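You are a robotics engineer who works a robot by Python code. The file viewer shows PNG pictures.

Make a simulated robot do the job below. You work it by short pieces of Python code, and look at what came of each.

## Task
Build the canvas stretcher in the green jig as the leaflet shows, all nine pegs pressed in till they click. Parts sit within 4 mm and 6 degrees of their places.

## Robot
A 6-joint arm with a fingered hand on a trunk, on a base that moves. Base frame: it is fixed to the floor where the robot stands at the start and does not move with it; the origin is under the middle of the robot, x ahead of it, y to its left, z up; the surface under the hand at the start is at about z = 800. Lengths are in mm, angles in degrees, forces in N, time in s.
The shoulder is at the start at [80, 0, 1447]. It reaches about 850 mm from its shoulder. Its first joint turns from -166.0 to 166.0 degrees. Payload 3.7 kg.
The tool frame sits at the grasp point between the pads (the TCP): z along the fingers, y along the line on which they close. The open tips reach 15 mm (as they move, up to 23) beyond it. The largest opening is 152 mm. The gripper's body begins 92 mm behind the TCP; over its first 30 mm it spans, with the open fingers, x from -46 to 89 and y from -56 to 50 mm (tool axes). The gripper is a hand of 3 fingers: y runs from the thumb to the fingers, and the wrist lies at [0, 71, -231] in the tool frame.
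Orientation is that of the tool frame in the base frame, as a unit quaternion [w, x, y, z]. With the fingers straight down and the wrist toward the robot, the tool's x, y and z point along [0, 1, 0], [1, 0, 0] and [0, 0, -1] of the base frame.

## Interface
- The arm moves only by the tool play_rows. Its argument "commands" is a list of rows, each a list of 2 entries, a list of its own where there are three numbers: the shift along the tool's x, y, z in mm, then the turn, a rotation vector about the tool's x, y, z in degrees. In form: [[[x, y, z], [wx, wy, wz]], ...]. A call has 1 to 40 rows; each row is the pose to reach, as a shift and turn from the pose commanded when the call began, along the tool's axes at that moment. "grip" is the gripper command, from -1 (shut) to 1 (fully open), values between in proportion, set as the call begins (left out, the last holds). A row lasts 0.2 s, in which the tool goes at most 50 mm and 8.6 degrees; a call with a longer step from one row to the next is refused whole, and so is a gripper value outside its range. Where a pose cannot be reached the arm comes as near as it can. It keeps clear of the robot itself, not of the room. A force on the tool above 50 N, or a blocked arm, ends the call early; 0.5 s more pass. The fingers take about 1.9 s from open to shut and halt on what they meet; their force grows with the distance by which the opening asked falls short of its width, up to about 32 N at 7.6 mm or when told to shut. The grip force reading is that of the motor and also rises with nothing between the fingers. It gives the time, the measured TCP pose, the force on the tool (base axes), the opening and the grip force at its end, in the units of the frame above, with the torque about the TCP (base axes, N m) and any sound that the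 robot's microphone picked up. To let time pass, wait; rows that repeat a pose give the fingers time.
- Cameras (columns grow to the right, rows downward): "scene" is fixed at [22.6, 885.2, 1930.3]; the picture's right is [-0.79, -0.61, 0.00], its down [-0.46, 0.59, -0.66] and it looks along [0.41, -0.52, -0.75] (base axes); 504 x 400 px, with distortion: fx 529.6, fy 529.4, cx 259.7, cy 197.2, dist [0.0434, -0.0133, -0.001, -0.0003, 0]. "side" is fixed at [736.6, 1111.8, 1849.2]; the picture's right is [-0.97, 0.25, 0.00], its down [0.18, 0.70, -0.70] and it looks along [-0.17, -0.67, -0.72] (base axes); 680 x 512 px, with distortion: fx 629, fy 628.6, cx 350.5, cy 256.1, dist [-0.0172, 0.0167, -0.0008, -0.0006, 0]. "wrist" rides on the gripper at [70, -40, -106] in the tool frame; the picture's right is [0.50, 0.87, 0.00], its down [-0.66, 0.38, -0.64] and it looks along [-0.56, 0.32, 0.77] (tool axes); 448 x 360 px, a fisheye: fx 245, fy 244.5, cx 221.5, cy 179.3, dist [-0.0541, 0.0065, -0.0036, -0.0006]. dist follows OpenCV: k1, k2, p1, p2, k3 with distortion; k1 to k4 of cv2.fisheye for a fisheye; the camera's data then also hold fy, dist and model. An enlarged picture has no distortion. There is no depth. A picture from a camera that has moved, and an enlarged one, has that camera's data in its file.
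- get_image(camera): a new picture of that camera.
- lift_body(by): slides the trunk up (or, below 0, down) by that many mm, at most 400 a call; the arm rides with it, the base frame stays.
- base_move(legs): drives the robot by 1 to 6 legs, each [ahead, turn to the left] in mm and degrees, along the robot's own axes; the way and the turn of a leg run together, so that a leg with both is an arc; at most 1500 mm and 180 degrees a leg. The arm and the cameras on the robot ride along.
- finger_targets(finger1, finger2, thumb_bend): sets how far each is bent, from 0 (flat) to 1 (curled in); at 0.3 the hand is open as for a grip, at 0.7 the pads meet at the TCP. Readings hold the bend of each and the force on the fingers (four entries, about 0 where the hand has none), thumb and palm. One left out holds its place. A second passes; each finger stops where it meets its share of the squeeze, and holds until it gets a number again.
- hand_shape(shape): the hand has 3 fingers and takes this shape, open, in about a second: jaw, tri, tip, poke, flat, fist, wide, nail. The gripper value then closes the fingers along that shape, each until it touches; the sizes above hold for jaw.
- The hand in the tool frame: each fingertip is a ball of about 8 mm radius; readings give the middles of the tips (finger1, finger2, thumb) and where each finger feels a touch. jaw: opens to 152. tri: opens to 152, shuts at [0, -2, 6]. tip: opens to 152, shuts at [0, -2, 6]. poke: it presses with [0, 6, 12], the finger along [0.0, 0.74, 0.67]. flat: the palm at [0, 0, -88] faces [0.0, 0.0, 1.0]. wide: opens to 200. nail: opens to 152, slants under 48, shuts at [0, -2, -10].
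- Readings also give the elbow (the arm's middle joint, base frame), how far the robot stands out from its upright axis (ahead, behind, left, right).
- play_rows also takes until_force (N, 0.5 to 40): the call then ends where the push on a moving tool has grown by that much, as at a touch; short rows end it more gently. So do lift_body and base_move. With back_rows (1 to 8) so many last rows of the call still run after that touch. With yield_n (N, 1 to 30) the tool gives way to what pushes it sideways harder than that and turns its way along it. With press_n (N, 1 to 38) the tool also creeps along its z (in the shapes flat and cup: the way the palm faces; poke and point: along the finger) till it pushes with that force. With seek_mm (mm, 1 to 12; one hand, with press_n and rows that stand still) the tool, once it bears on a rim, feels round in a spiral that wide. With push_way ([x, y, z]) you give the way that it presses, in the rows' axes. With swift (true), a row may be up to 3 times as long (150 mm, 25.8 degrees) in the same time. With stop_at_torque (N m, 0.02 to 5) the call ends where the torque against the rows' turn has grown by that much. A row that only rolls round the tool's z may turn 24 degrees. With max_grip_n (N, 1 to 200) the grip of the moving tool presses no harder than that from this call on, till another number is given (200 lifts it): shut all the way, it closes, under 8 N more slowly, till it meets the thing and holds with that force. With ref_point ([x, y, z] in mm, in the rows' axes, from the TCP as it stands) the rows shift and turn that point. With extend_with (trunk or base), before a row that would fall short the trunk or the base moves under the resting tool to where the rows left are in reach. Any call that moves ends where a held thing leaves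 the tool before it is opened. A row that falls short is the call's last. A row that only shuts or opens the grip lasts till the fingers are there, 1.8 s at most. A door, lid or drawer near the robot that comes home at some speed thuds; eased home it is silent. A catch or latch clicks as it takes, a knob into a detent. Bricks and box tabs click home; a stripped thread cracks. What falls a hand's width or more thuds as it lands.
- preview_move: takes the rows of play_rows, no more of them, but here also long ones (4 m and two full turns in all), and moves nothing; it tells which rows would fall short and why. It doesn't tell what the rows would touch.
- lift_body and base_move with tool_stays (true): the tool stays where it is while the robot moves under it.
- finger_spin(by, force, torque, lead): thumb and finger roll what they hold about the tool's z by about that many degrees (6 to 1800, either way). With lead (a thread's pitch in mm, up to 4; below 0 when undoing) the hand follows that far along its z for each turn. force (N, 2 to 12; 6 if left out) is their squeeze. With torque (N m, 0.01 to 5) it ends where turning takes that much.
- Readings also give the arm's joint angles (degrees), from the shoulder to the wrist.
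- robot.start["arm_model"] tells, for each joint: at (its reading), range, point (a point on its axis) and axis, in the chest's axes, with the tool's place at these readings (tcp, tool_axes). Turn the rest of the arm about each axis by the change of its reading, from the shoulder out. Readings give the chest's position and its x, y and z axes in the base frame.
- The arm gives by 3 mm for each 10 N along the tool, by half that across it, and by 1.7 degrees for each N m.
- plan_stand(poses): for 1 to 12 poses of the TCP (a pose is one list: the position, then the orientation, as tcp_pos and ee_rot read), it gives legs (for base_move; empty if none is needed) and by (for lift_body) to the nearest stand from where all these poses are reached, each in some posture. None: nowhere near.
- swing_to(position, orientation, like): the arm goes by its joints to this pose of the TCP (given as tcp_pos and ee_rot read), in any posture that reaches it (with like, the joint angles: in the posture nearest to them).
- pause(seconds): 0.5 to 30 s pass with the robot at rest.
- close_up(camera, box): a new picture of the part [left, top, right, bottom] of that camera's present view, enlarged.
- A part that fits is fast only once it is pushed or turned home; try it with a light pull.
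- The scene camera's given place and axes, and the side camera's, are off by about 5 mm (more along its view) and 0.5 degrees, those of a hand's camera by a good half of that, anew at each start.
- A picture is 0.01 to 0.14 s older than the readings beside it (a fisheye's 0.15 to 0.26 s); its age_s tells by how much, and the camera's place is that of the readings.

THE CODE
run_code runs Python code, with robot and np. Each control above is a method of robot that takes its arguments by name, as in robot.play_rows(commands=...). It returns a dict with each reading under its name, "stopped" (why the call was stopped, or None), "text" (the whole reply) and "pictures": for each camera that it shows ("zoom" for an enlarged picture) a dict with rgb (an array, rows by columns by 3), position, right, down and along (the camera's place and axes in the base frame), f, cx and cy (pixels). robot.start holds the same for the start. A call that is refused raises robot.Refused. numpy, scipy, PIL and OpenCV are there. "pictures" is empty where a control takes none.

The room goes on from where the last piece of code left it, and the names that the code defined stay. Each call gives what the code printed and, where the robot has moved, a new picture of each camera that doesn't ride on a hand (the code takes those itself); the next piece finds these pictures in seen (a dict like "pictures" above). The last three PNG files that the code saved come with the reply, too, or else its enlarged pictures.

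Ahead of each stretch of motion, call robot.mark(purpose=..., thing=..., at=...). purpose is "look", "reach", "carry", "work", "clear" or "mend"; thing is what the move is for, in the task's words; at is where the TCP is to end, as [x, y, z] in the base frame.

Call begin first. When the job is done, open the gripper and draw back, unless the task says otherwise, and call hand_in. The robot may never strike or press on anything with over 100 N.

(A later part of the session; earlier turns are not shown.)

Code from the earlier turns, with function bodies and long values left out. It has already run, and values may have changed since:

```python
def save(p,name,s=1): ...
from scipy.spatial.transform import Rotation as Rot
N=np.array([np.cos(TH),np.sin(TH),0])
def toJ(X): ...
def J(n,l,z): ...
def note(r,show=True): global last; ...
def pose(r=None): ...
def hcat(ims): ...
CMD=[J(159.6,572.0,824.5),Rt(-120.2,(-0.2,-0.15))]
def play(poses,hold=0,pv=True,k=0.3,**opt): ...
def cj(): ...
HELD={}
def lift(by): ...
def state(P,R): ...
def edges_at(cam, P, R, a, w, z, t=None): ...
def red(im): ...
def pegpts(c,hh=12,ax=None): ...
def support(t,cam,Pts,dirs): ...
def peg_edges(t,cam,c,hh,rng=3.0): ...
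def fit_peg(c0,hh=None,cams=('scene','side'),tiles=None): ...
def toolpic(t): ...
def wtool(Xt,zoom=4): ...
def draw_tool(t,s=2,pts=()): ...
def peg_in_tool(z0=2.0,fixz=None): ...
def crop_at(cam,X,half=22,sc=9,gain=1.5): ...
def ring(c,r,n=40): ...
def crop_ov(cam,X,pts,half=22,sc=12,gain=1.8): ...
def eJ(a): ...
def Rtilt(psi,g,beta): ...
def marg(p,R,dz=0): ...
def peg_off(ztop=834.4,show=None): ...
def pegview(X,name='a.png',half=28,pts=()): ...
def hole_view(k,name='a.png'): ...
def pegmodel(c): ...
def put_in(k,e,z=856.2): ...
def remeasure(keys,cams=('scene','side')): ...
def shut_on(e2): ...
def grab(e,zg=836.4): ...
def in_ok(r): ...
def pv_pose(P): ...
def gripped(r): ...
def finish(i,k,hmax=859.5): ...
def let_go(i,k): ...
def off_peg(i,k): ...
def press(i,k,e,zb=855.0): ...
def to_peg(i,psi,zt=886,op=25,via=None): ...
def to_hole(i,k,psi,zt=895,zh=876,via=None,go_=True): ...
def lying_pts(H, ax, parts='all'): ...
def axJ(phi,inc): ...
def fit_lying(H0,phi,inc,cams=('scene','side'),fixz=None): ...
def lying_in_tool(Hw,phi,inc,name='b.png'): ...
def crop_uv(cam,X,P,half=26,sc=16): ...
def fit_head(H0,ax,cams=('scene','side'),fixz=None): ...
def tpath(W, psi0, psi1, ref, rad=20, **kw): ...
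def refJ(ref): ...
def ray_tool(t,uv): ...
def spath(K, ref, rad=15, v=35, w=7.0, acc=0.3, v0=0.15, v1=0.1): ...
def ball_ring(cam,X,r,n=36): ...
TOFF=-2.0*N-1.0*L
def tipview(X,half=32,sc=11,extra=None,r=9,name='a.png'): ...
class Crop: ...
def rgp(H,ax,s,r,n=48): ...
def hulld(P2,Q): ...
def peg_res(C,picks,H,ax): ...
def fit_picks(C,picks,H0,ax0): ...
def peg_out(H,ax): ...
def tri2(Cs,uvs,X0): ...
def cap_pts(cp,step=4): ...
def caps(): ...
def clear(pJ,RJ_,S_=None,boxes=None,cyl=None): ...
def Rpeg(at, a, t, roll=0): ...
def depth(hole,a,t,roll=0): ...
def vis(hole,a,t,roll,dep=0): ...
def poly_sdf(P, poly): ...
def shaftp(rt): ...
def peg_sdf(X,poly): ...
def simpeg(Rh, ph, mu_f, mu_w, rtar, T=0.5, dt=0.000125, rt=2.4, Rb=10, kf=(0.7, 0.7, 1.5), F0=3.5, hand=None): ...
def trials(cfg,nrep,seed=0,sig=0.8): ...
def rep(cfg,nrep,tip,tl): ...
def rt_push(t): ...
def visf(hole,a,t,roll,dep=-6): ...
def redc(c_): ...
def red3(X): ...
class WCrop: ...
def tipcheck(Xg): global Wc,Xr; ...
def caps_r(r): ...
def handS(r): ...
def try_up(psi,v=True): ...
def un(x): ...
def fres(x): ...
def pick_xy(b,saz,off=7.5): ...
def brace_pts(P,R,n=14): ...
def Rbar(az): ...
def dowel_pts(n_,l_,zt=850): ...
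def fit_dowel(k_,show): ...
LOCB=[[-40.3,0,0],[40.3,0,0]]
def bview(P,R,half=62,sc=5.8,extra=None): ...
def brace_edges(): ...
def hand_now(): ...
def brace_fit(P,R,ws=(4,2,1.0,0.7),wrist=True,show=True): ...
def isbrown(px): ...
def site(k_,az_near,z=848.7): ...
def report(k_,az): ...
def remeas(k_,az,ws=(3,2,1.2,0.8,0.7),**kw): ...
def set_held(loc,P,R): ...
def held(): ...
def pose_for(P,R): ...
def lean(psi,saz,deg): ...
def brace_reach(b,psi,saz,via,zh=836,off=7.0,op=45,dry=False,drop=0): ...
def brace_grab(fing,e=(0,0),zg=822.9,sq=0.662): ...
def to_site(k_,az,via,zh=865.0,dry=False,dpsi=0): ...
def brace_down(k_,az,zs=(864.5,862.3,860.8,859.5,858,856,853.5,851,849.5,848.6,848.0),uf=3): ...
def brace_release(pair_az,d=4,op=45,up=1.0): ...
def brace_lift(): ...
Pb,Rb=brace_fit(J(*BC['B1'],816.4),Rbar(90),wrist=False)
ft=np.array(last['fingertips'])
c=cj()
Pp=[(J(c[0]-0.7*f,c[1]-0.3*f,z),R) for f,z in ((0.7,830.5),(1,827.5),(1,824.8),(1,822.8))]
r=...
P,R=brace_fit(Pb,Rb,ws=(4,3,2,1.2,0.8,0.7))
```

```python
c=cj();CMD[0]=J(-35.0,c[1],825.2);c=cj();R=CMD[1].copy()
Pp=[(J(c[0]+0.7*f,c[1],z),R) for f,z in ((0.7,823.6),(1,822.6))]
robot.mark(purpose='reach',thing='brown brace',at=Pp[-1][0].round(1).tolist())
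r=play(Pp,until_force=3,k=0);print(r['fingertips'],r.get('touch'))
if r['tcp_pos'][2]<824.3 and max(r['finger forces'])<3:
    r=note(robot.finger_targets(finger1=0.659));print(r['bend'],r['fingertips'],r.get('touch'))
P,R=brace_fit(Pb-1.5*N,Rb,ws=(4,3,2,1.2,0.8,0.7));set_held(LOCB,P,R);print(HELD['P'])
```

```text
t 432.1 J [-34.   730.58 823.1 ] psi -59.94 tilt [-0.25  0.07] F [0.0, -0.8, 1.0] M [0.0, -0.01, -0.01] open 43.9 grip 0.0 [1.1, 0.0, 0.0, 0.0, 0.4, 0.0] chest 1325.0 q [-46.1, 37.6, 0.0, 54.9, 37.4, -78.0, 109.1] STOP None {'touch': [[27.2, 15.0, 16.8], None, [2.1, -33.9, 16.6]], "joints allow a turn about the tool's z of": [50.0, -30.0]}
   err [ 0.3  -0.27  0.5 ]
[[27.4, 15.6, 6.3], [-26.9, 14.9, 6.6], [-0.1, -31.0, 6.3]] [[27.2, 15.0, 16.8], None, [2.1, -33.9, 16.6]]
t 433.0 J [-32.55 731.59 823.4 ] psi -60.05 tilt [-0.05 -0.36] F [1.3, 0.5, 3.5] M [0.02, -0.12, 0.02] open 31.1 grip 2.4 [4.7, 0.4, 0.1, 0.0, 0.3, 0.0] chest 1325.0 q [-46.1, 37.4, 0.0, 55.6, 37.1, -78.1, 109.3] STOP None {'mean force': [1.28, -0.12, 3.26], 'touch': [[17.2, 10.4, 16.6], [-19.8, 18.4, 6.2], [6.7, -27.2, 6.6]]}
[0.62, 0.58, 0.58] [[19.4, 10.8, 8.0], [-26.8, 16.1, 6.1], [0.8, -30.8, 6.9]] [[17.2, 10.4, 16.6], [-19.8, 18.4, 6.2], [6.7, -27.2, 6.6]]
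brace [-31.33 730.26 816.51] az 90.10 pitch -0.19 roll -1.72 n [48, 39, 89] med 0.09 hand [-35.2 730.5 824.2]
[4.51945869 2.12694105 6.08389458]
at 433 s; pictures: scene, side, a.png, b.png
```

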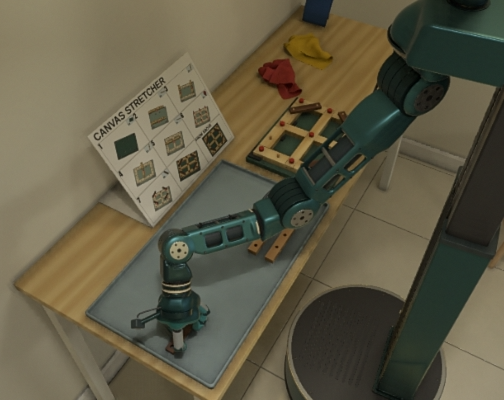

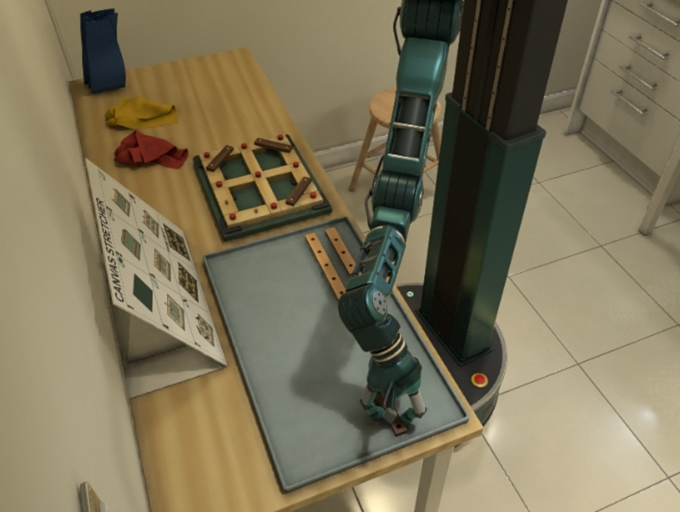

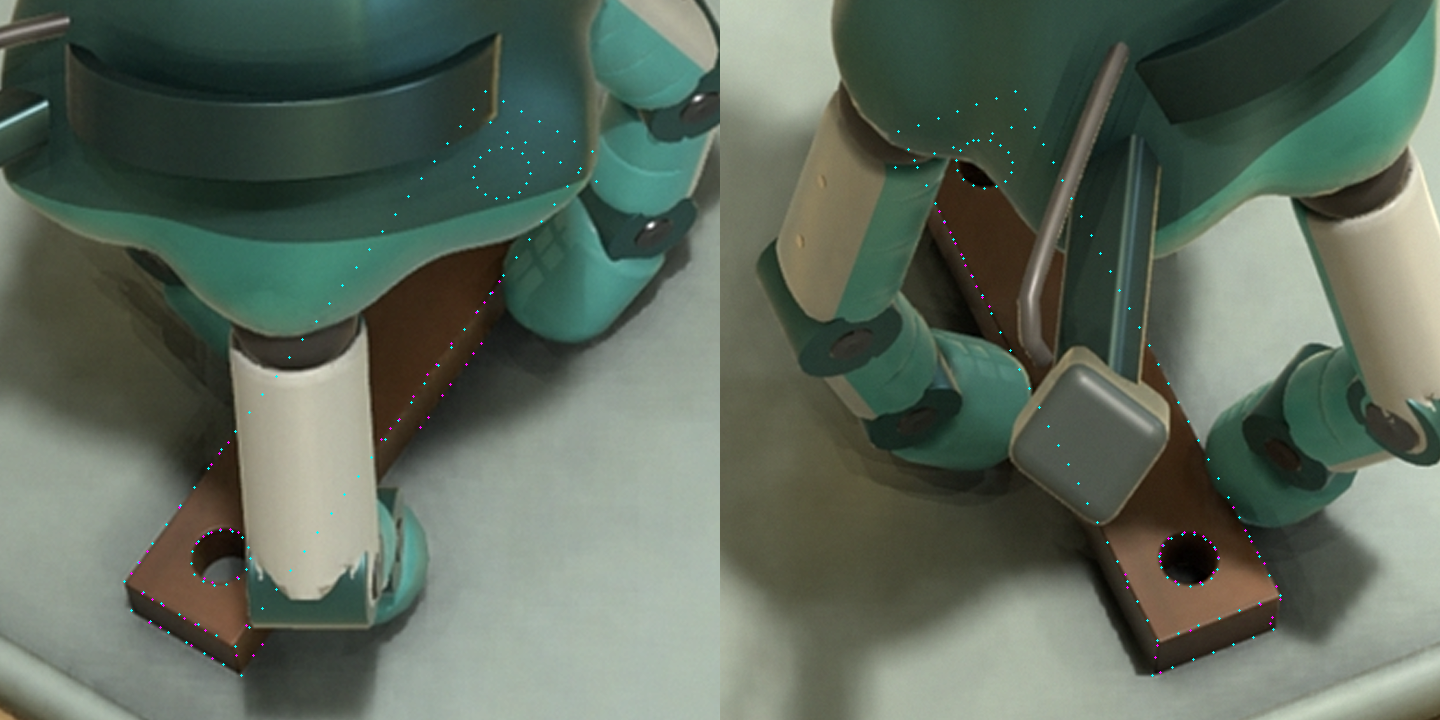

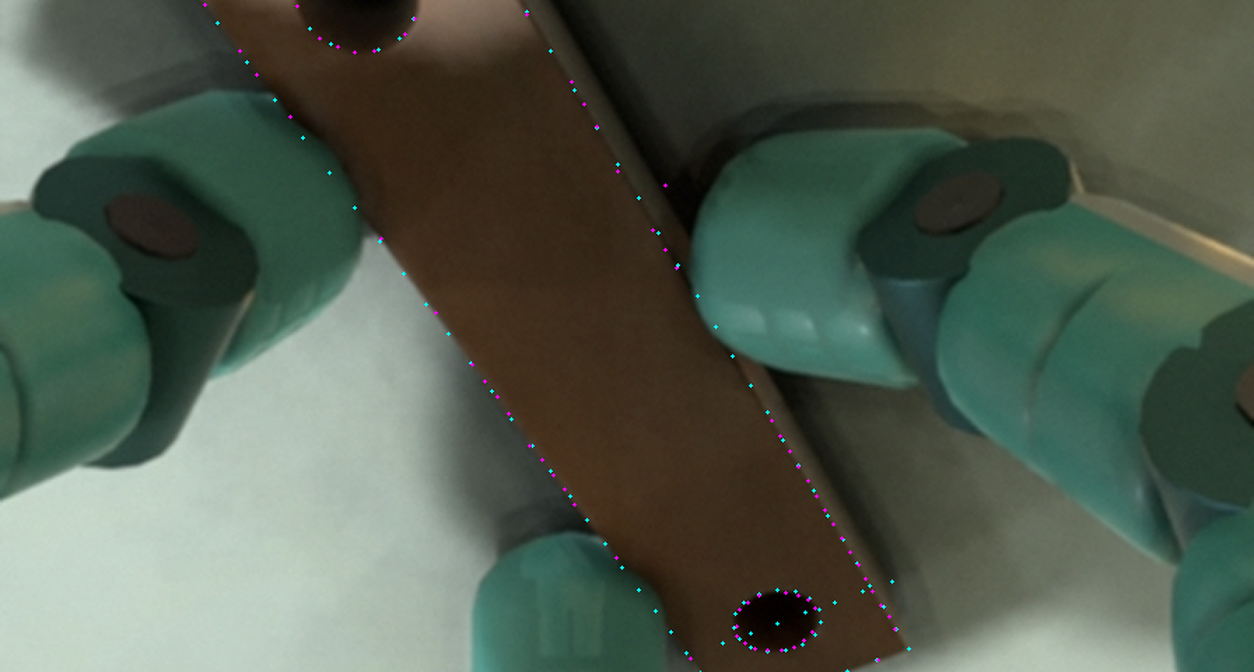

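```python
c=cj();R=CMD[1].copy()
Pp=[(J(c[0],c[1],z),R) for z in (c[2]+0.6,c[2]+1.0,c[2]+1.1)]
robot.mark(purpose='carry',thing='brown brace',at=Pp[-1][0].round(1).tolist())
r=play(Pp,k=0);print(r['bend'],r['fingertips'],r.get('touch'))
P,R=brace_fit(P,R,ws=(4,3,2,1.2,0.8,0.7));set_held(LOCB,P,R);print(HELD['P'])
```

```text
t 433.7 J [-34.39 729.93 823.3 ] psi -60.05 tilt [-0.09 -0.13] F [0.0, 0.3, 1.1] M [-0.03, -0.03, -0.01] open 30.7 grip 1.8 [2.5, 0.5, 0.1, 0.0, 0.5, 0.1] chest 1324.9 q [-46.1, 37.2, 0.0, 56.0, 37.2, -78.4, 109.5] STOP None {'touch': [[16.1, 8.1, 14.7], [-19.9, 18.5, 5.6], [6.3, -27.1, 7.0]], "joints allow a turn about the tool's z of": [50.0, -30.0]}
   err [-0.09 -0.92 -0.4 ]
[0.63, 0.58, 0.58] [[18.4, 10.9, 8.1], [-26.8, 16.1, 6.1], [0.8, -30.8, 6.9]] [[16.1, 8.1, 14.7], [-19.9, 18.5, 5.6], [6.3, -27.1, 7.0]]
brace [-65.36 711.16 826.22] az -134.27 pitch -32.52 roll 40.17 n [8, 2, 11] med 0.04 hand [-36.2 729.4 819.8]
[-34.51703587   1.64519323  -2.4796346 ]
at 434 s; pictures: scene, side, a.png, b.png
```

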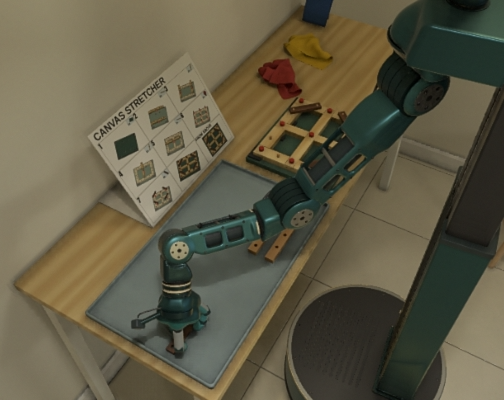

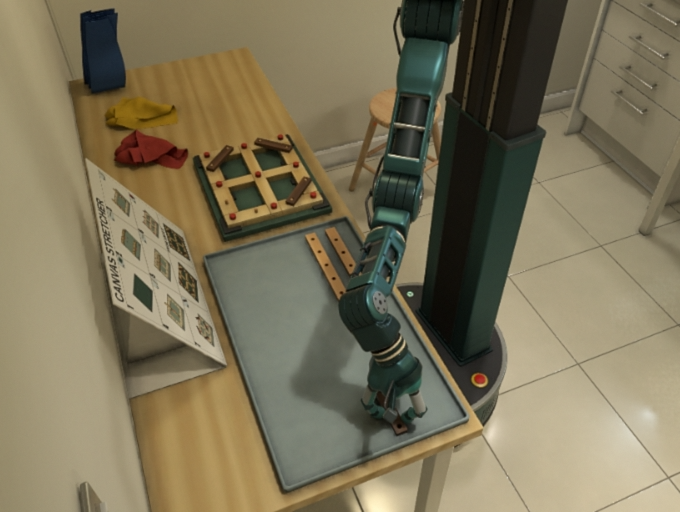

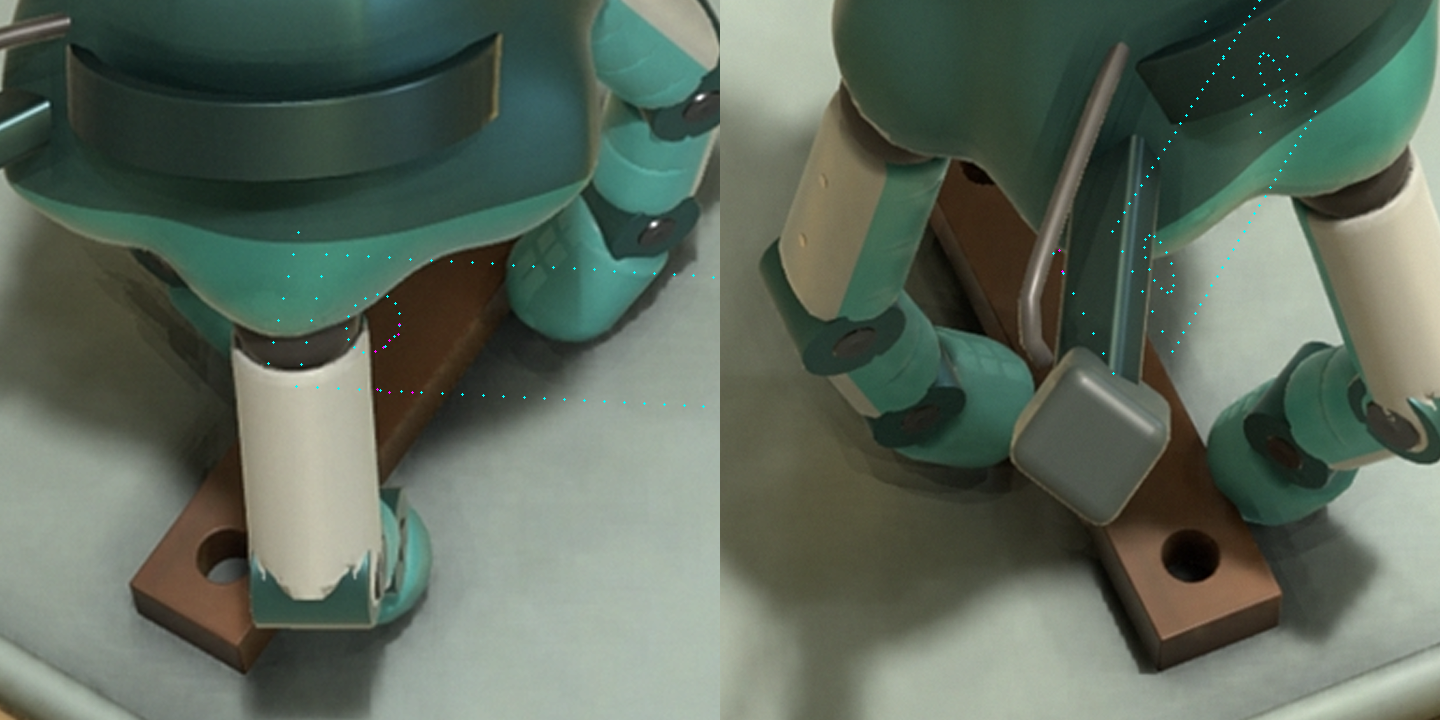

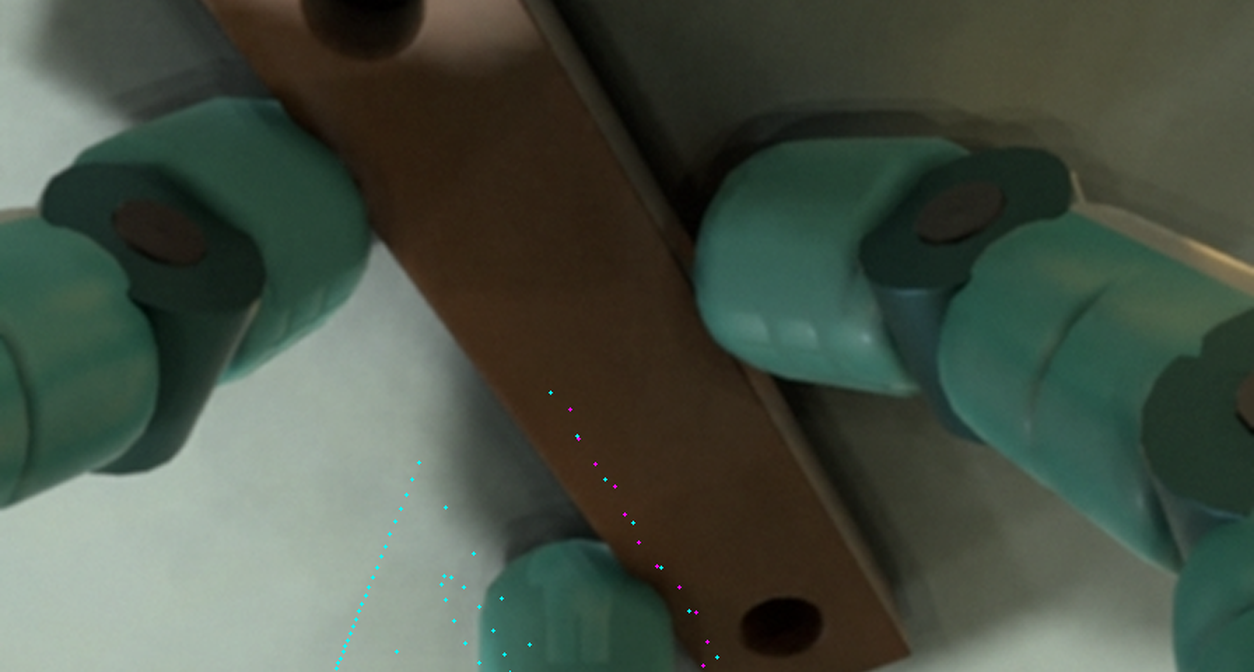

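```python
r=note(robot.finger_targets(finger1=0.659));print(r['bend'],r['fingertips'],r.get('touch'))
P,R=brace_fit(J(-31.8,730.3,816.8),Rbar(90),ws=(4,3,2,1.2,0.8,0.7));set_held(LOCB,P,R);print(HELD['P'])
```

```text
t 434.6 J [-34.71 729.87 822.9 ] psi -60.05 tilt [-0.13  0.09] F [-0.3, 0.1, 1.4] M [0.0, 0.01, -0.03] open 29.1 grip 7.5 [7.5, 4.0, 0.0, 0.0, 3.8, 0.0] chest 1325.0 q [-46.1, 37.3, 0.0, 55.8, 37.3, -78.4, 109.5] STOP None {'mean force': [0.48, 0.23, 0.7], 'touch': [[11.9, 6.1, 6.4], [-21.7, 19.2, 6.0], [5.2, -29.0, 6.6]]}
[0.65, 0.57, 0.58] [[16.1, 8.8, 6.0], [-27.9, 16.0, 7.0], [0.0, -32.4, 7.3]] [[11.9, 6.1, 6.4], [-21.7, 19.2, 6.0], [5.2, -29.0, 6.6]]
brace [-34.73 729.81 817.13] az 90.08 pitch -0.29 roll -4.15 n [46, 37, 91] med 0.07 hand [-36.7 730.1 824.2]
[1.34386    0.81659763 6.57054286]
at 435 s; pictures: scene, side, a.png, b.png
```

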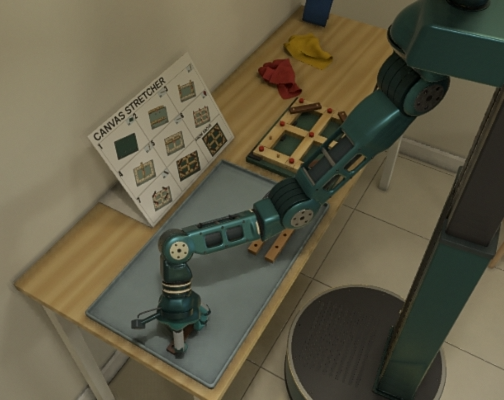

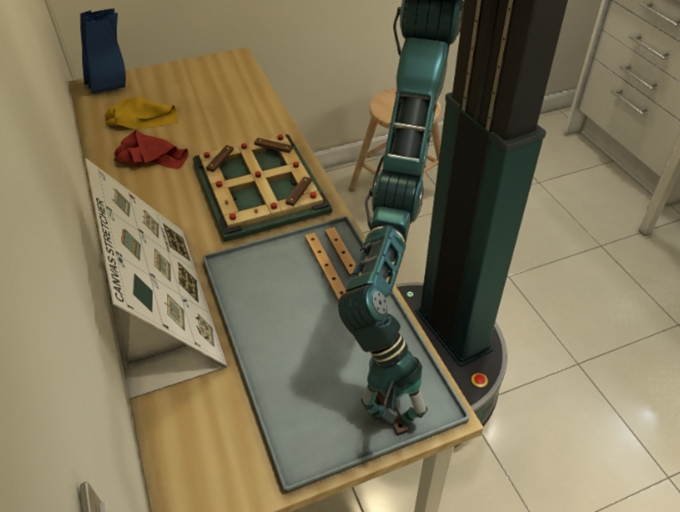

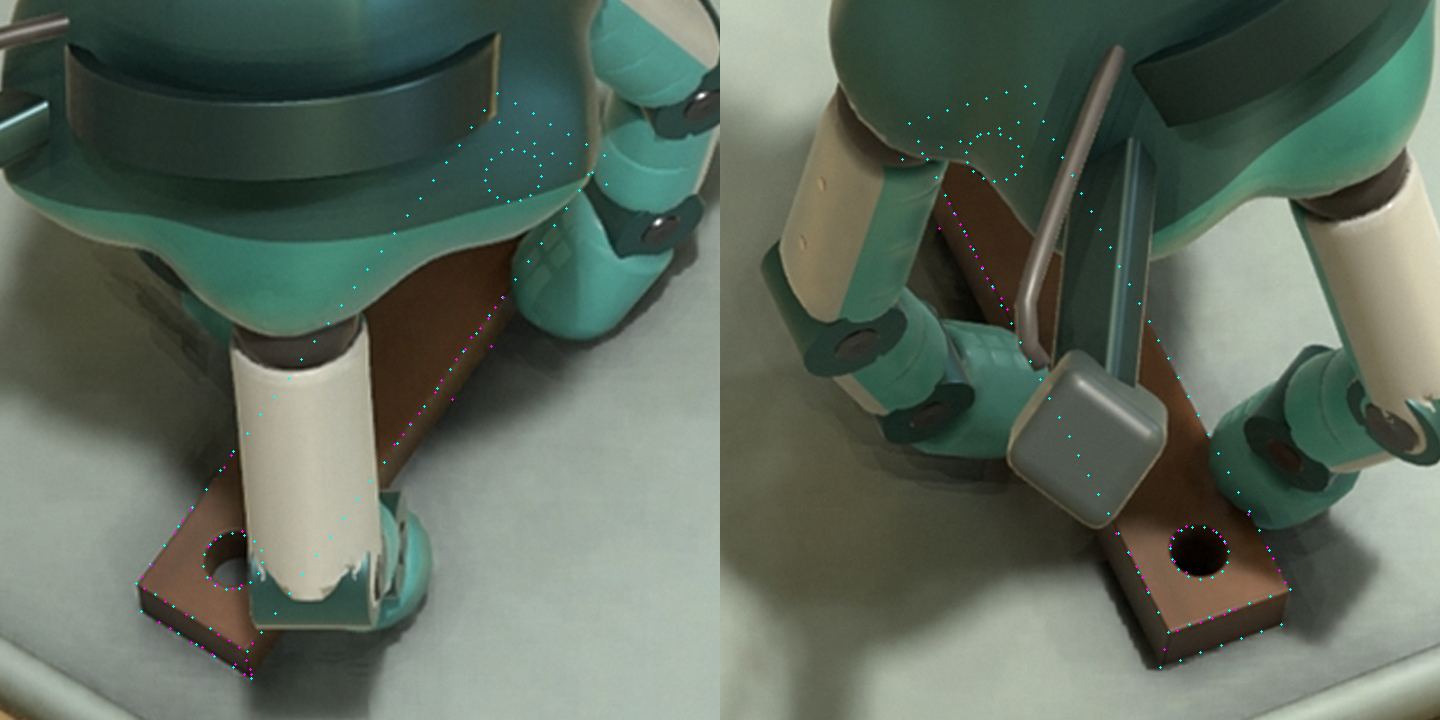

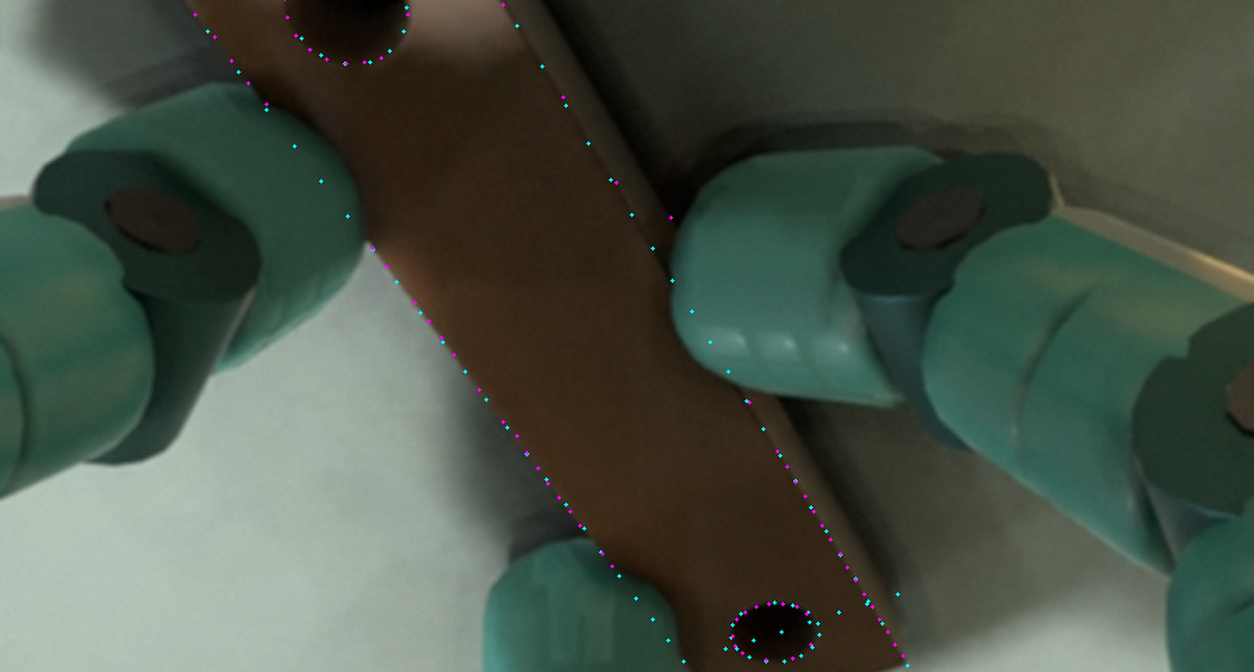

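```python
robot.mark(purpose='carry',thing='brown brace',at=(CMD[0]+[0,0,46]).round(1).tolist())
r=lift(46);print(r['bend'],r['fingertips'],r.get('touch'))
P,R=brace_fit(*held(),ws=(4,3,2,1.2,0.8,0.7));set_held(LOCB,P,R);print(HELD['P'])
c=cj()
via=[(c[0]+5,c[1]-70,886,-70),(-5,400,888,-122),(45,210,886,-172)]
to_site('FL',-45,via,dpsi=-135,dry=True)
```

```text
t 435.7 J [-34.92 730.5  868.3 ] psi -60.05 tilt [-0.11 -0.02] F [0.2, 0.3, -0.6] M [0.01, -0.01, -0.03] open 28.8 grip 8.0 [7.6, 3.9, 0.1, 0.0, 3.7, 0.1] chest 1368.1 q [-46.2, 37.3, 0.0, 56.0, 37.2, -78.5, 109.7] STOP None {'touch': [[11.3, 6.0, 5.7], [-21.8, 19.4, 6.3], [4.7, -28.9, 5.5]]}
[0.65, 0.57, 0.58] [[16.1, 8.8, 6.0], [-27.9, 16.0, 7.0], [0.0, -32.4, 7.3]] [[11.3, 6.0, 5.7], [-21.8, 19.4, 6.3], [4.7, -28.9, 5.5]]
brace [-34.81 730.14 862.28] az 90.19 pitch -0.16 roll -7.40 n [41, 67, 93] med 0.08 hand [-36.9 730.3 868.9]
[1.65164456 0.4857347  4.966464  ]
23 margins [25.8, 32.1, 29.3, 28.2, 28.3, 28.6, 29.0, 29.6, 28.5, 26.1, 24.9, 24.5, 24.6, 24.8, 22.3, 19.4, 16.3, 13.0, 9.6, 6.6, 4.9, 4.8, 5.0] 
clear [[46.9, 52.6, 59.5, 62.0, 61.9, 61.8, 53.3, 48.4, 48.4, 48.5, 48.3, 48.0, 48.0, 49.1, 51.8, 54.6, 48.6, 26.5, 21.8, 19.1, 12.7, 5.7, 4.0], [47.2, 53.1, 60.1, 62.7, 62.8, 62.9, 63.0, 52.3, 50.0, 50.2, 50.5, 51.7, 54.0, 57.7, 60.7, 52.2, 50.2, 30.7, 18.0, 22.5, 20.0, 14.9, 13.7]]
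(True, 'every row is in reach\nfingertips at the last pose, as now bent (base frame): [[691.0, -83.0, 863.0], [690.0, -39.0, 867.0], [734.0, -73.0, 867.0]]')
at 436 s; pictures: scene, side, a.png, b.png
```

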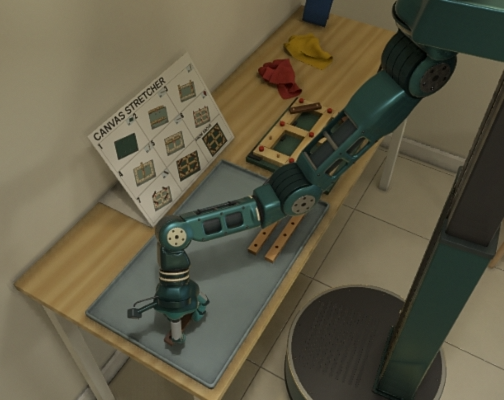

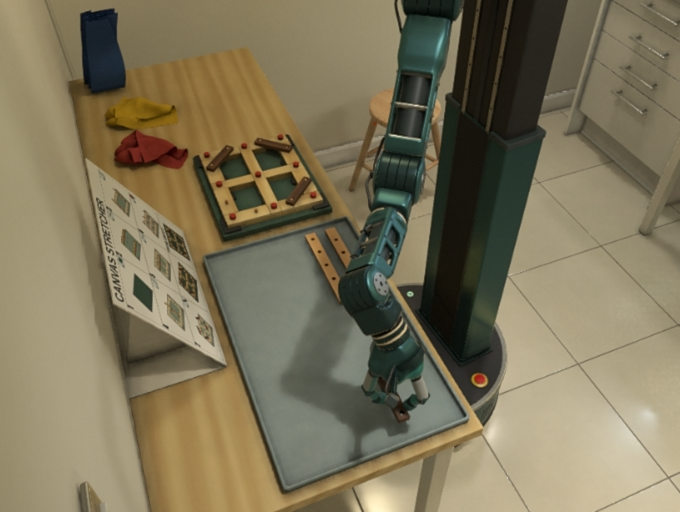

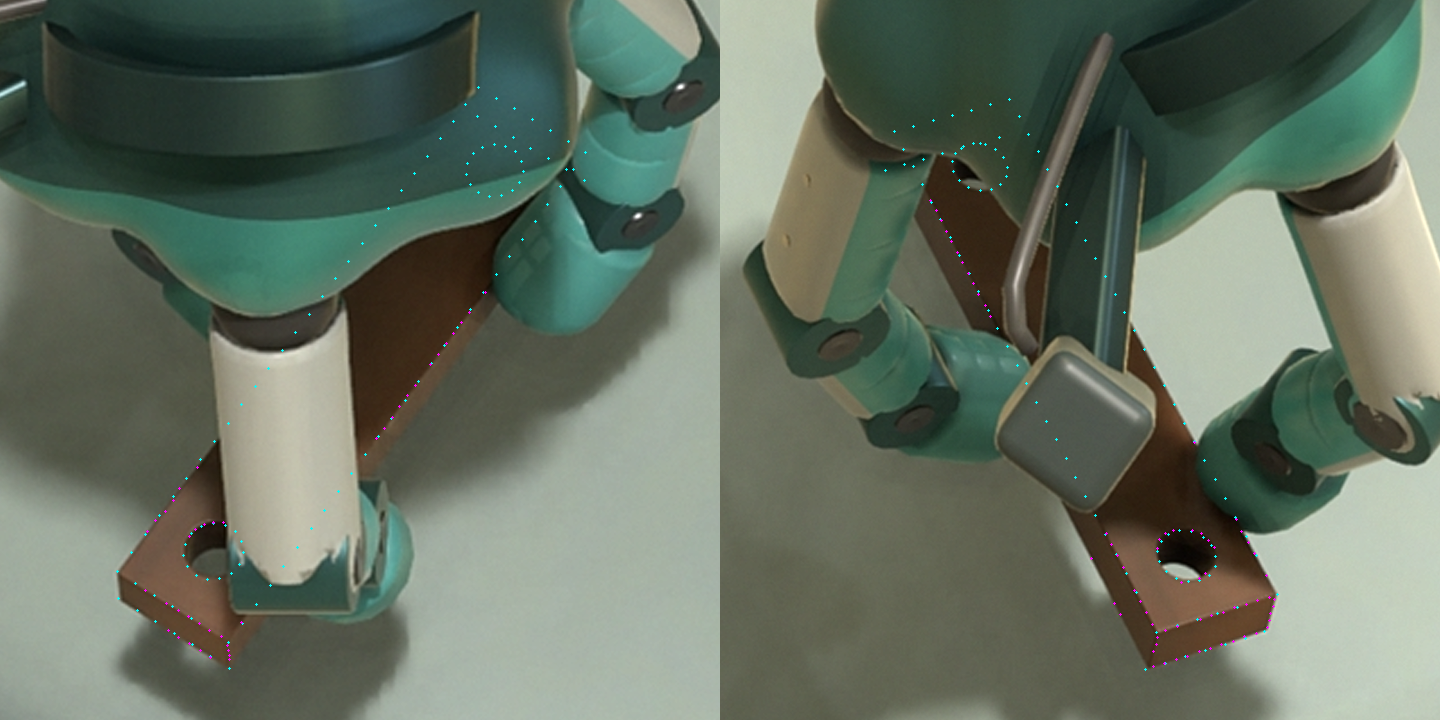

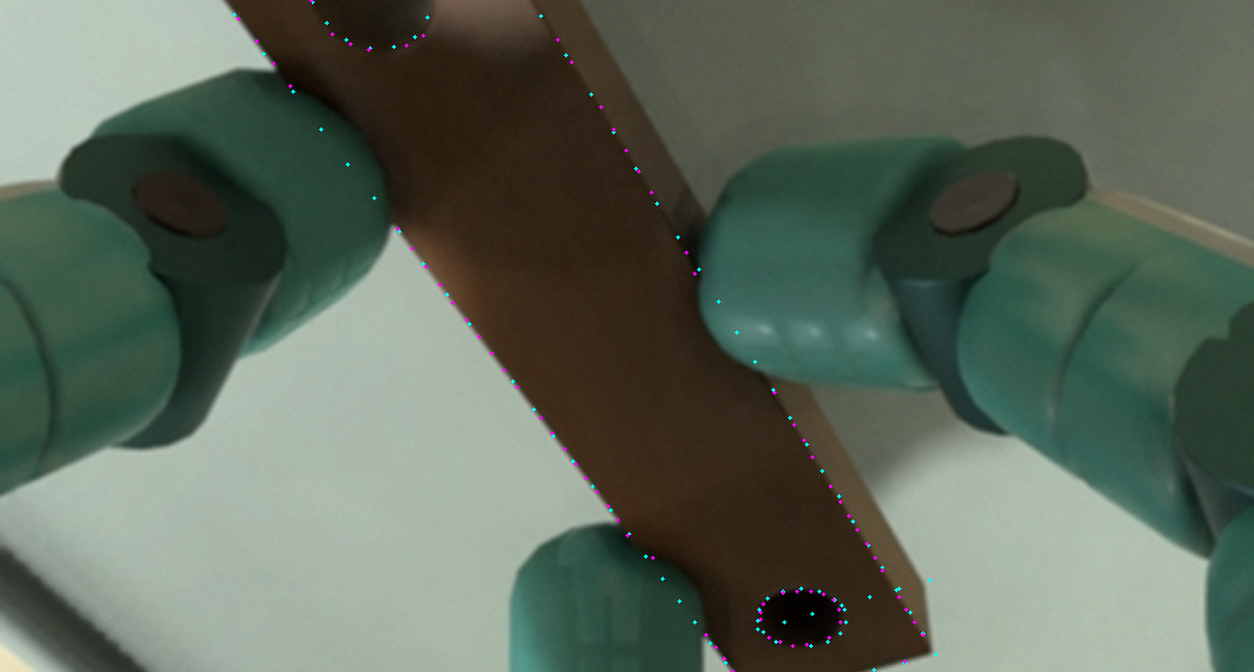

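```python
r=note(robot.pause(seconds=1.0));print(r['bend'],r['fingertips'],r.get('touch'))
P,R=brace_fit(*held(),ws=(3,2,1.2,0.8,0.7));set_held(LOCB,P,R);print(HELD['P'])
```

```text
t 436.7 J [-35.02 730.52 868.8 ] psi -60.05 tilt [0. 0.] F [0.1, 0.0, -0.3] M [-0.01, -0.03, -0.02] open 28.8 grip 7.4 [7.6, 3.9, 0.0, 0.0, 3.9, 0.0] chest 1368.1 q [-46.2, 37.3, 0.0, 56.1, 37.2, -78.6, 109.7] STOP None {'mean force': [-0.25, 0.07, -0.1], 'touch': [[10.8, 5.6, 6.2], [-21.2, 18.8, 5.5], [5.1, -29.8, 5.6]]}
[0.65, 0.57, 0.58] [[16.1, 8.8, 6.0], [-27.9, 16.0, 7.0], [0.0, -32.4, 7.3]] [[10.8, 5.6, 6.2], [-21.2, 18.8, 5.5], [5.1, -29.8, 5.6]]
brace [-34.7  730.28 862.74] az 90.20 pitch -0.26 roll -7.51 n [40, 65, 94] med 0.08 hand [-36.7 730.5 869.5]
[1.8202722  0.42528535 4.50407248]
at 437 s; pictures: scene, side, a.png, b.png
```

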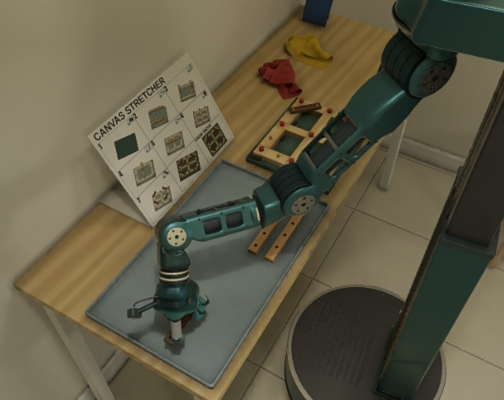

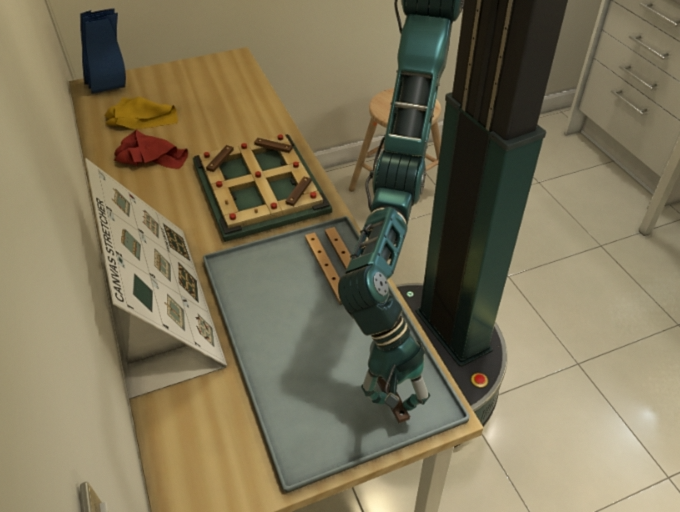

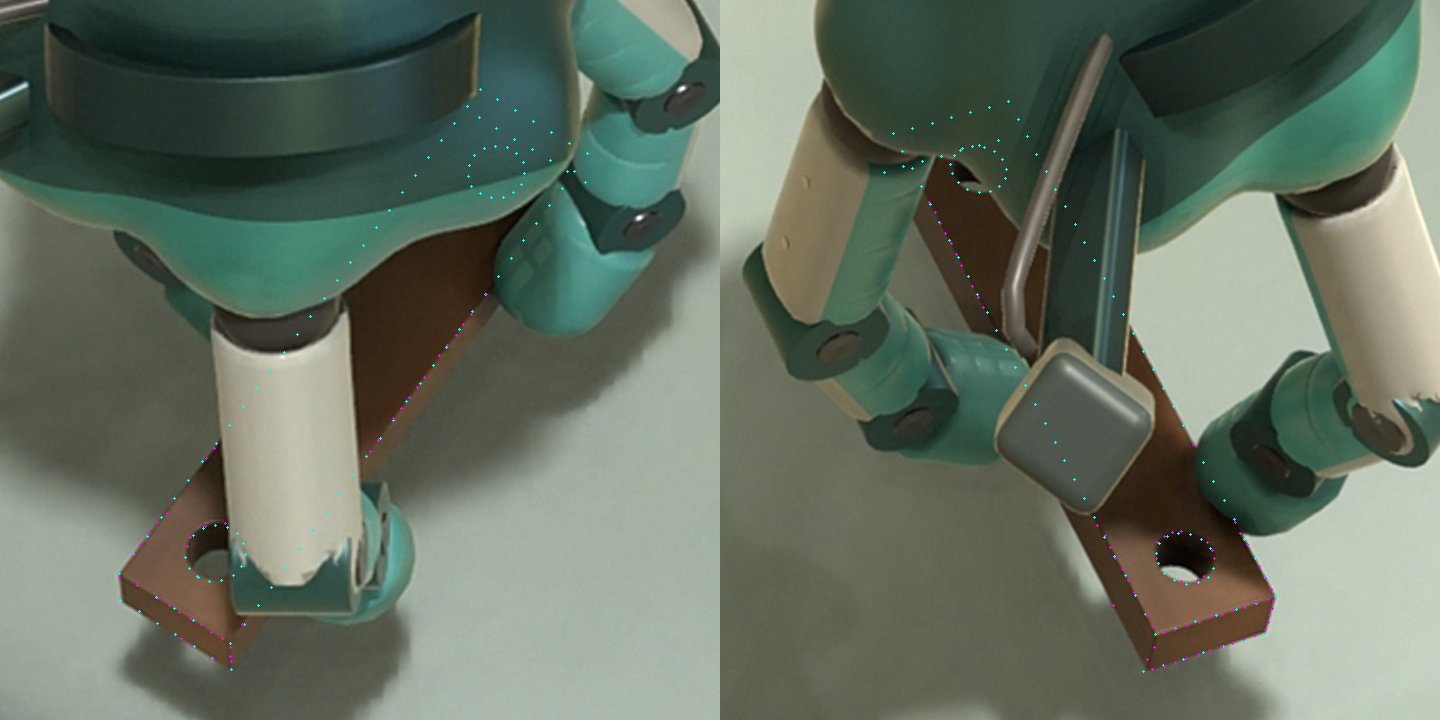

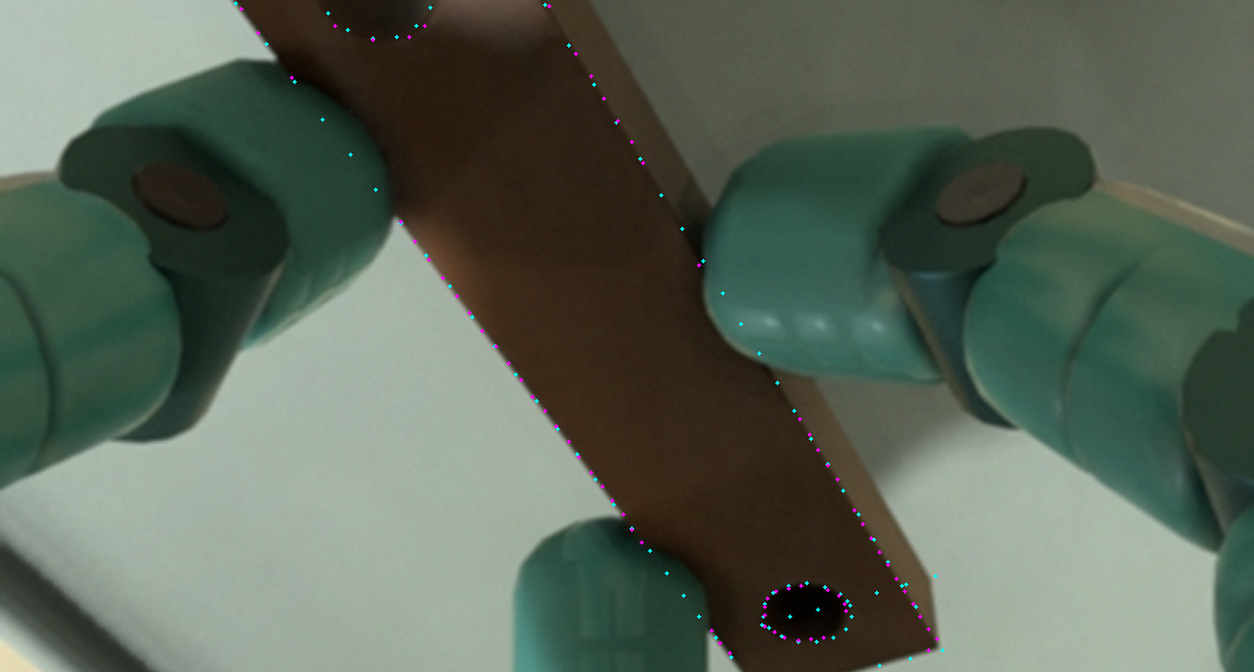

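```python
c=cj();CMD[0]=J(-34.7,730.7,868.6);set_held(LOCB,P,R)
r=to_site('FL',-45,via,zh=865.5,dpsi=-135)
remeas('FL',-45,ws=(4,3,2,1.2,0.8,0.7));
```

```text
23 margins [26.0, 32.0, 29.3, 28.3, 28.3, 28.6, 29.1, 29.6, 28.5, 26.1, 24.9, 24.5, 24.6, 24.8, 22.3, 19.4, 16.3, 13.0, 9.5, 6.5, 4.7, 4.7, 4.9] 
clear [[47.2, 52.5, 58.9, 61.1, 61.1, 61.0, 52.5, 47.5, 47.6, 47.6, 47.4, 47.1, 47.1, 48.3, 51.0, 53.9, 47.8, 25.9, 21.6, 19.3, 13.1, 6.2, 4.5], [48.3, 53.9, 60.3, 62.7, 62.8, 62.8, 63.0, 52.3, 50.0, 50.2, 50.5, 51.6, 54.0, 57.7, 60.6, 52.2, 50.2, 30.9, 18.8, 23.7, 21.2, 16.0, 14.7]]
t 441.8 J [ 75.33 108.09 872.3 ] psi 165.08 tilt [ 5.43 -5.48] F [0.1, 0.2, -0.8] M [0.01, -0.01, 0.0] open 28.8 grip 7.5 [7.4, 3.9, 0.0, 0.0, 3.5, 0.0] chest 1368.1 q [36.9, 7.5, 0.0, 103.2, 16.9, -69.6, 166.7] STOP None {'touch': [[11.2, 6.1, 5.4], [-22.0, 19.2, 6.6], [5.5, -28.8, 6.8]], "joints allow a turn about the tool's z of": [0.0, -90.0]}
   err [-1.01  1.55  0.74]
[[16.1, 9.4, 5.5], [-27.9, 16.0, 7.0], [0.0, -32.4, 7.3]]
brace [ 73.97 106.47 866.88] az -44.90 pitch -0.01 roll 1.90 n [55, 66, 89] med 0.09 hand [ 74.6 106.8 874. ]
holes (underside) minus dowels [[0.28, 2.58, 855.89], [0.37, 2.38, 855.88]]
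at 442 s; pictures: scene, side, a.png, b.png
```

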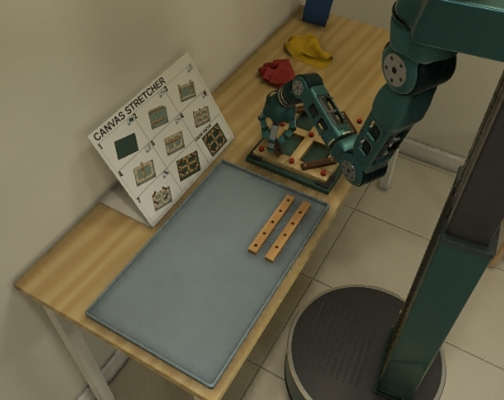

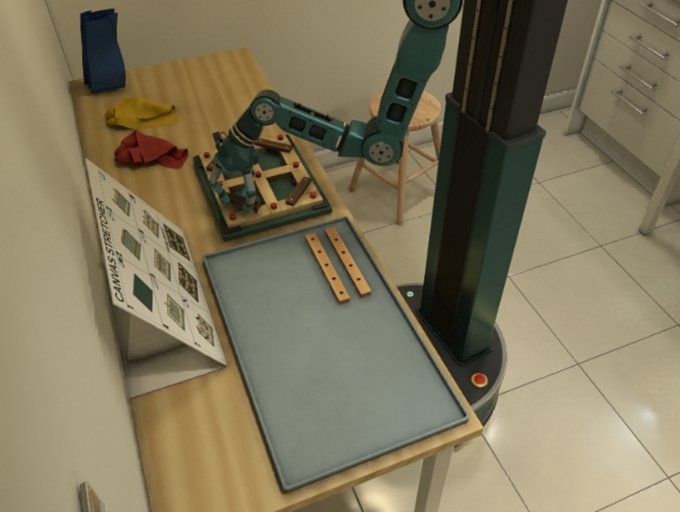

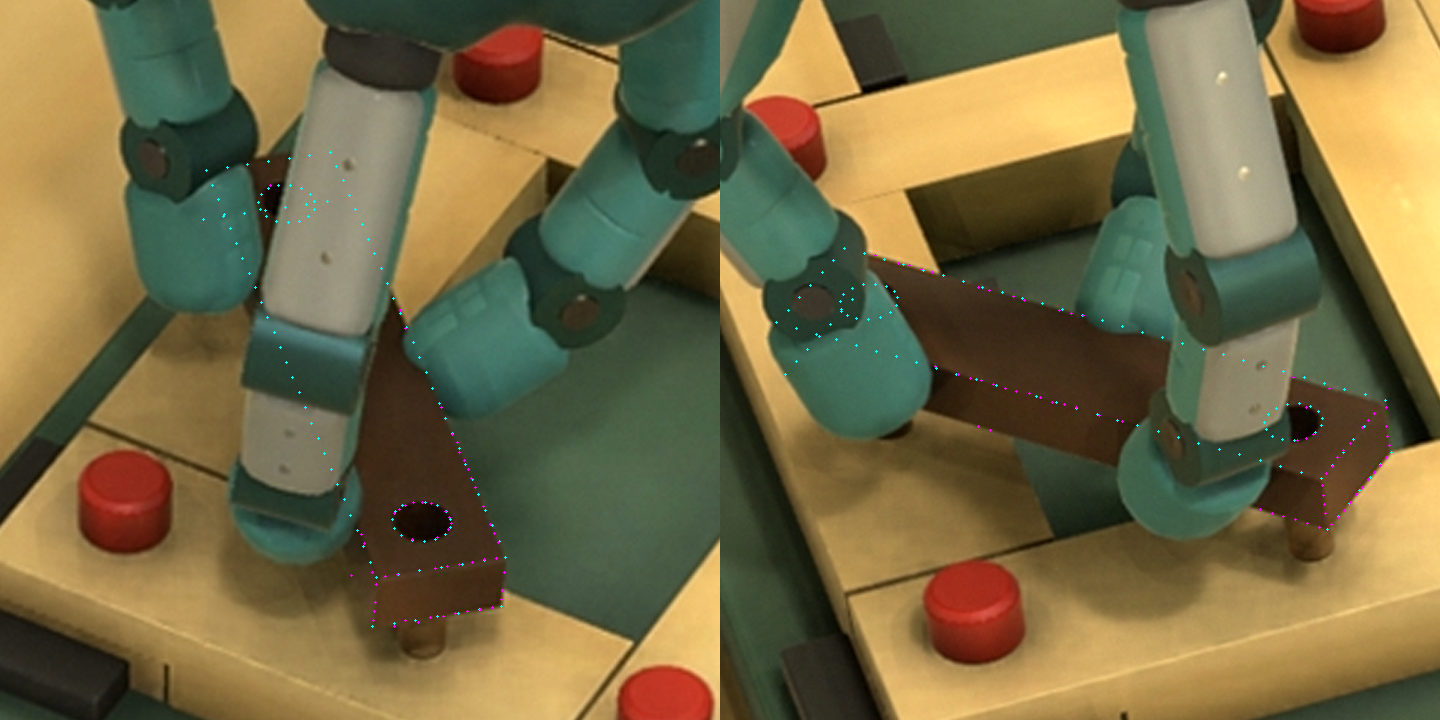

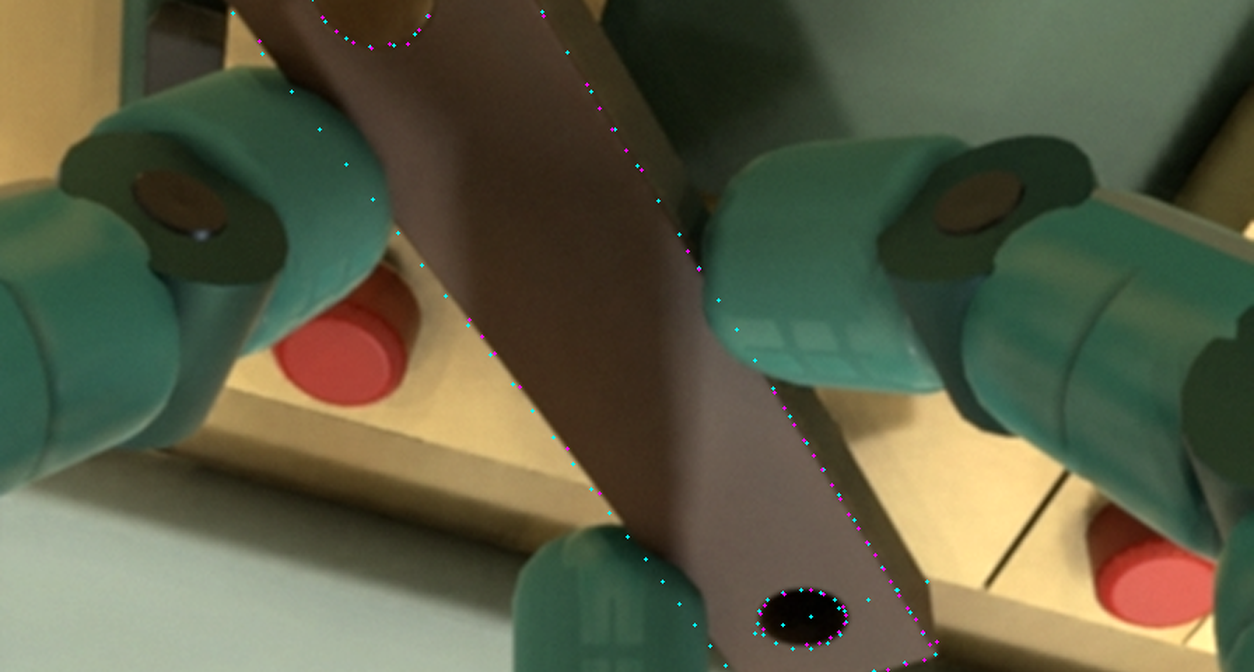

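```python
Pn,Rn=site('FL',-45);P,R=held()
Rn2=Rot.from_rotvec(0.5*Rot.from_matrix(Rn@R.T).as_rotvec()).as_matrix()@R
Pp=[pose_for(np.r_[P[:2]+f*(Pn[:2]-P[:2]),z],Rn2) for f,z in ((0.6,865.2),(0.9,863.6))]
robot.mark(purpose='carry',thing='brown brace',at=Pp[-1][0].round(1).tolist())
r=play(Pp,k=0)
remeas('FL',-45);
```

```text
t 442.6 J [ 75.83 105.19 869.5 ] psi 165.08 tilt [ 4.48 -4.87] F [0.4, -0.2, -0.1] M [0.01, 0.0, 0.02] open 28.8 grip 7.7 [7.5, 3.8, 0.1, 0.1, 3.7, 0.1] chest 1368.1 q [36.6, 7.7, 0.0, 102.8, 15.7, -69.4, 166.6] STOP None {'touch': [[11.1, 6.1, 6.2], [-21.3, 17.7, 6.6], [5.3, -28.8, 6.4]], "joints allow a turn about the tool's z of": [0.0, -90.0]}
   err [-0.19  0.13  0.99]
brace [ 73.73 103.56 863.99] az -44.93 pitch 0.40 roll 1.31 n [60, 72, 84] med 0.08 hand [ 74.1 104.8 870.2]
holes (underside) minus dowels [[0.03, -0.45, 852.71], [0.09, -0.67, 853.27]]
at 443 s; pictures: scene, side, a.png, b.png
```

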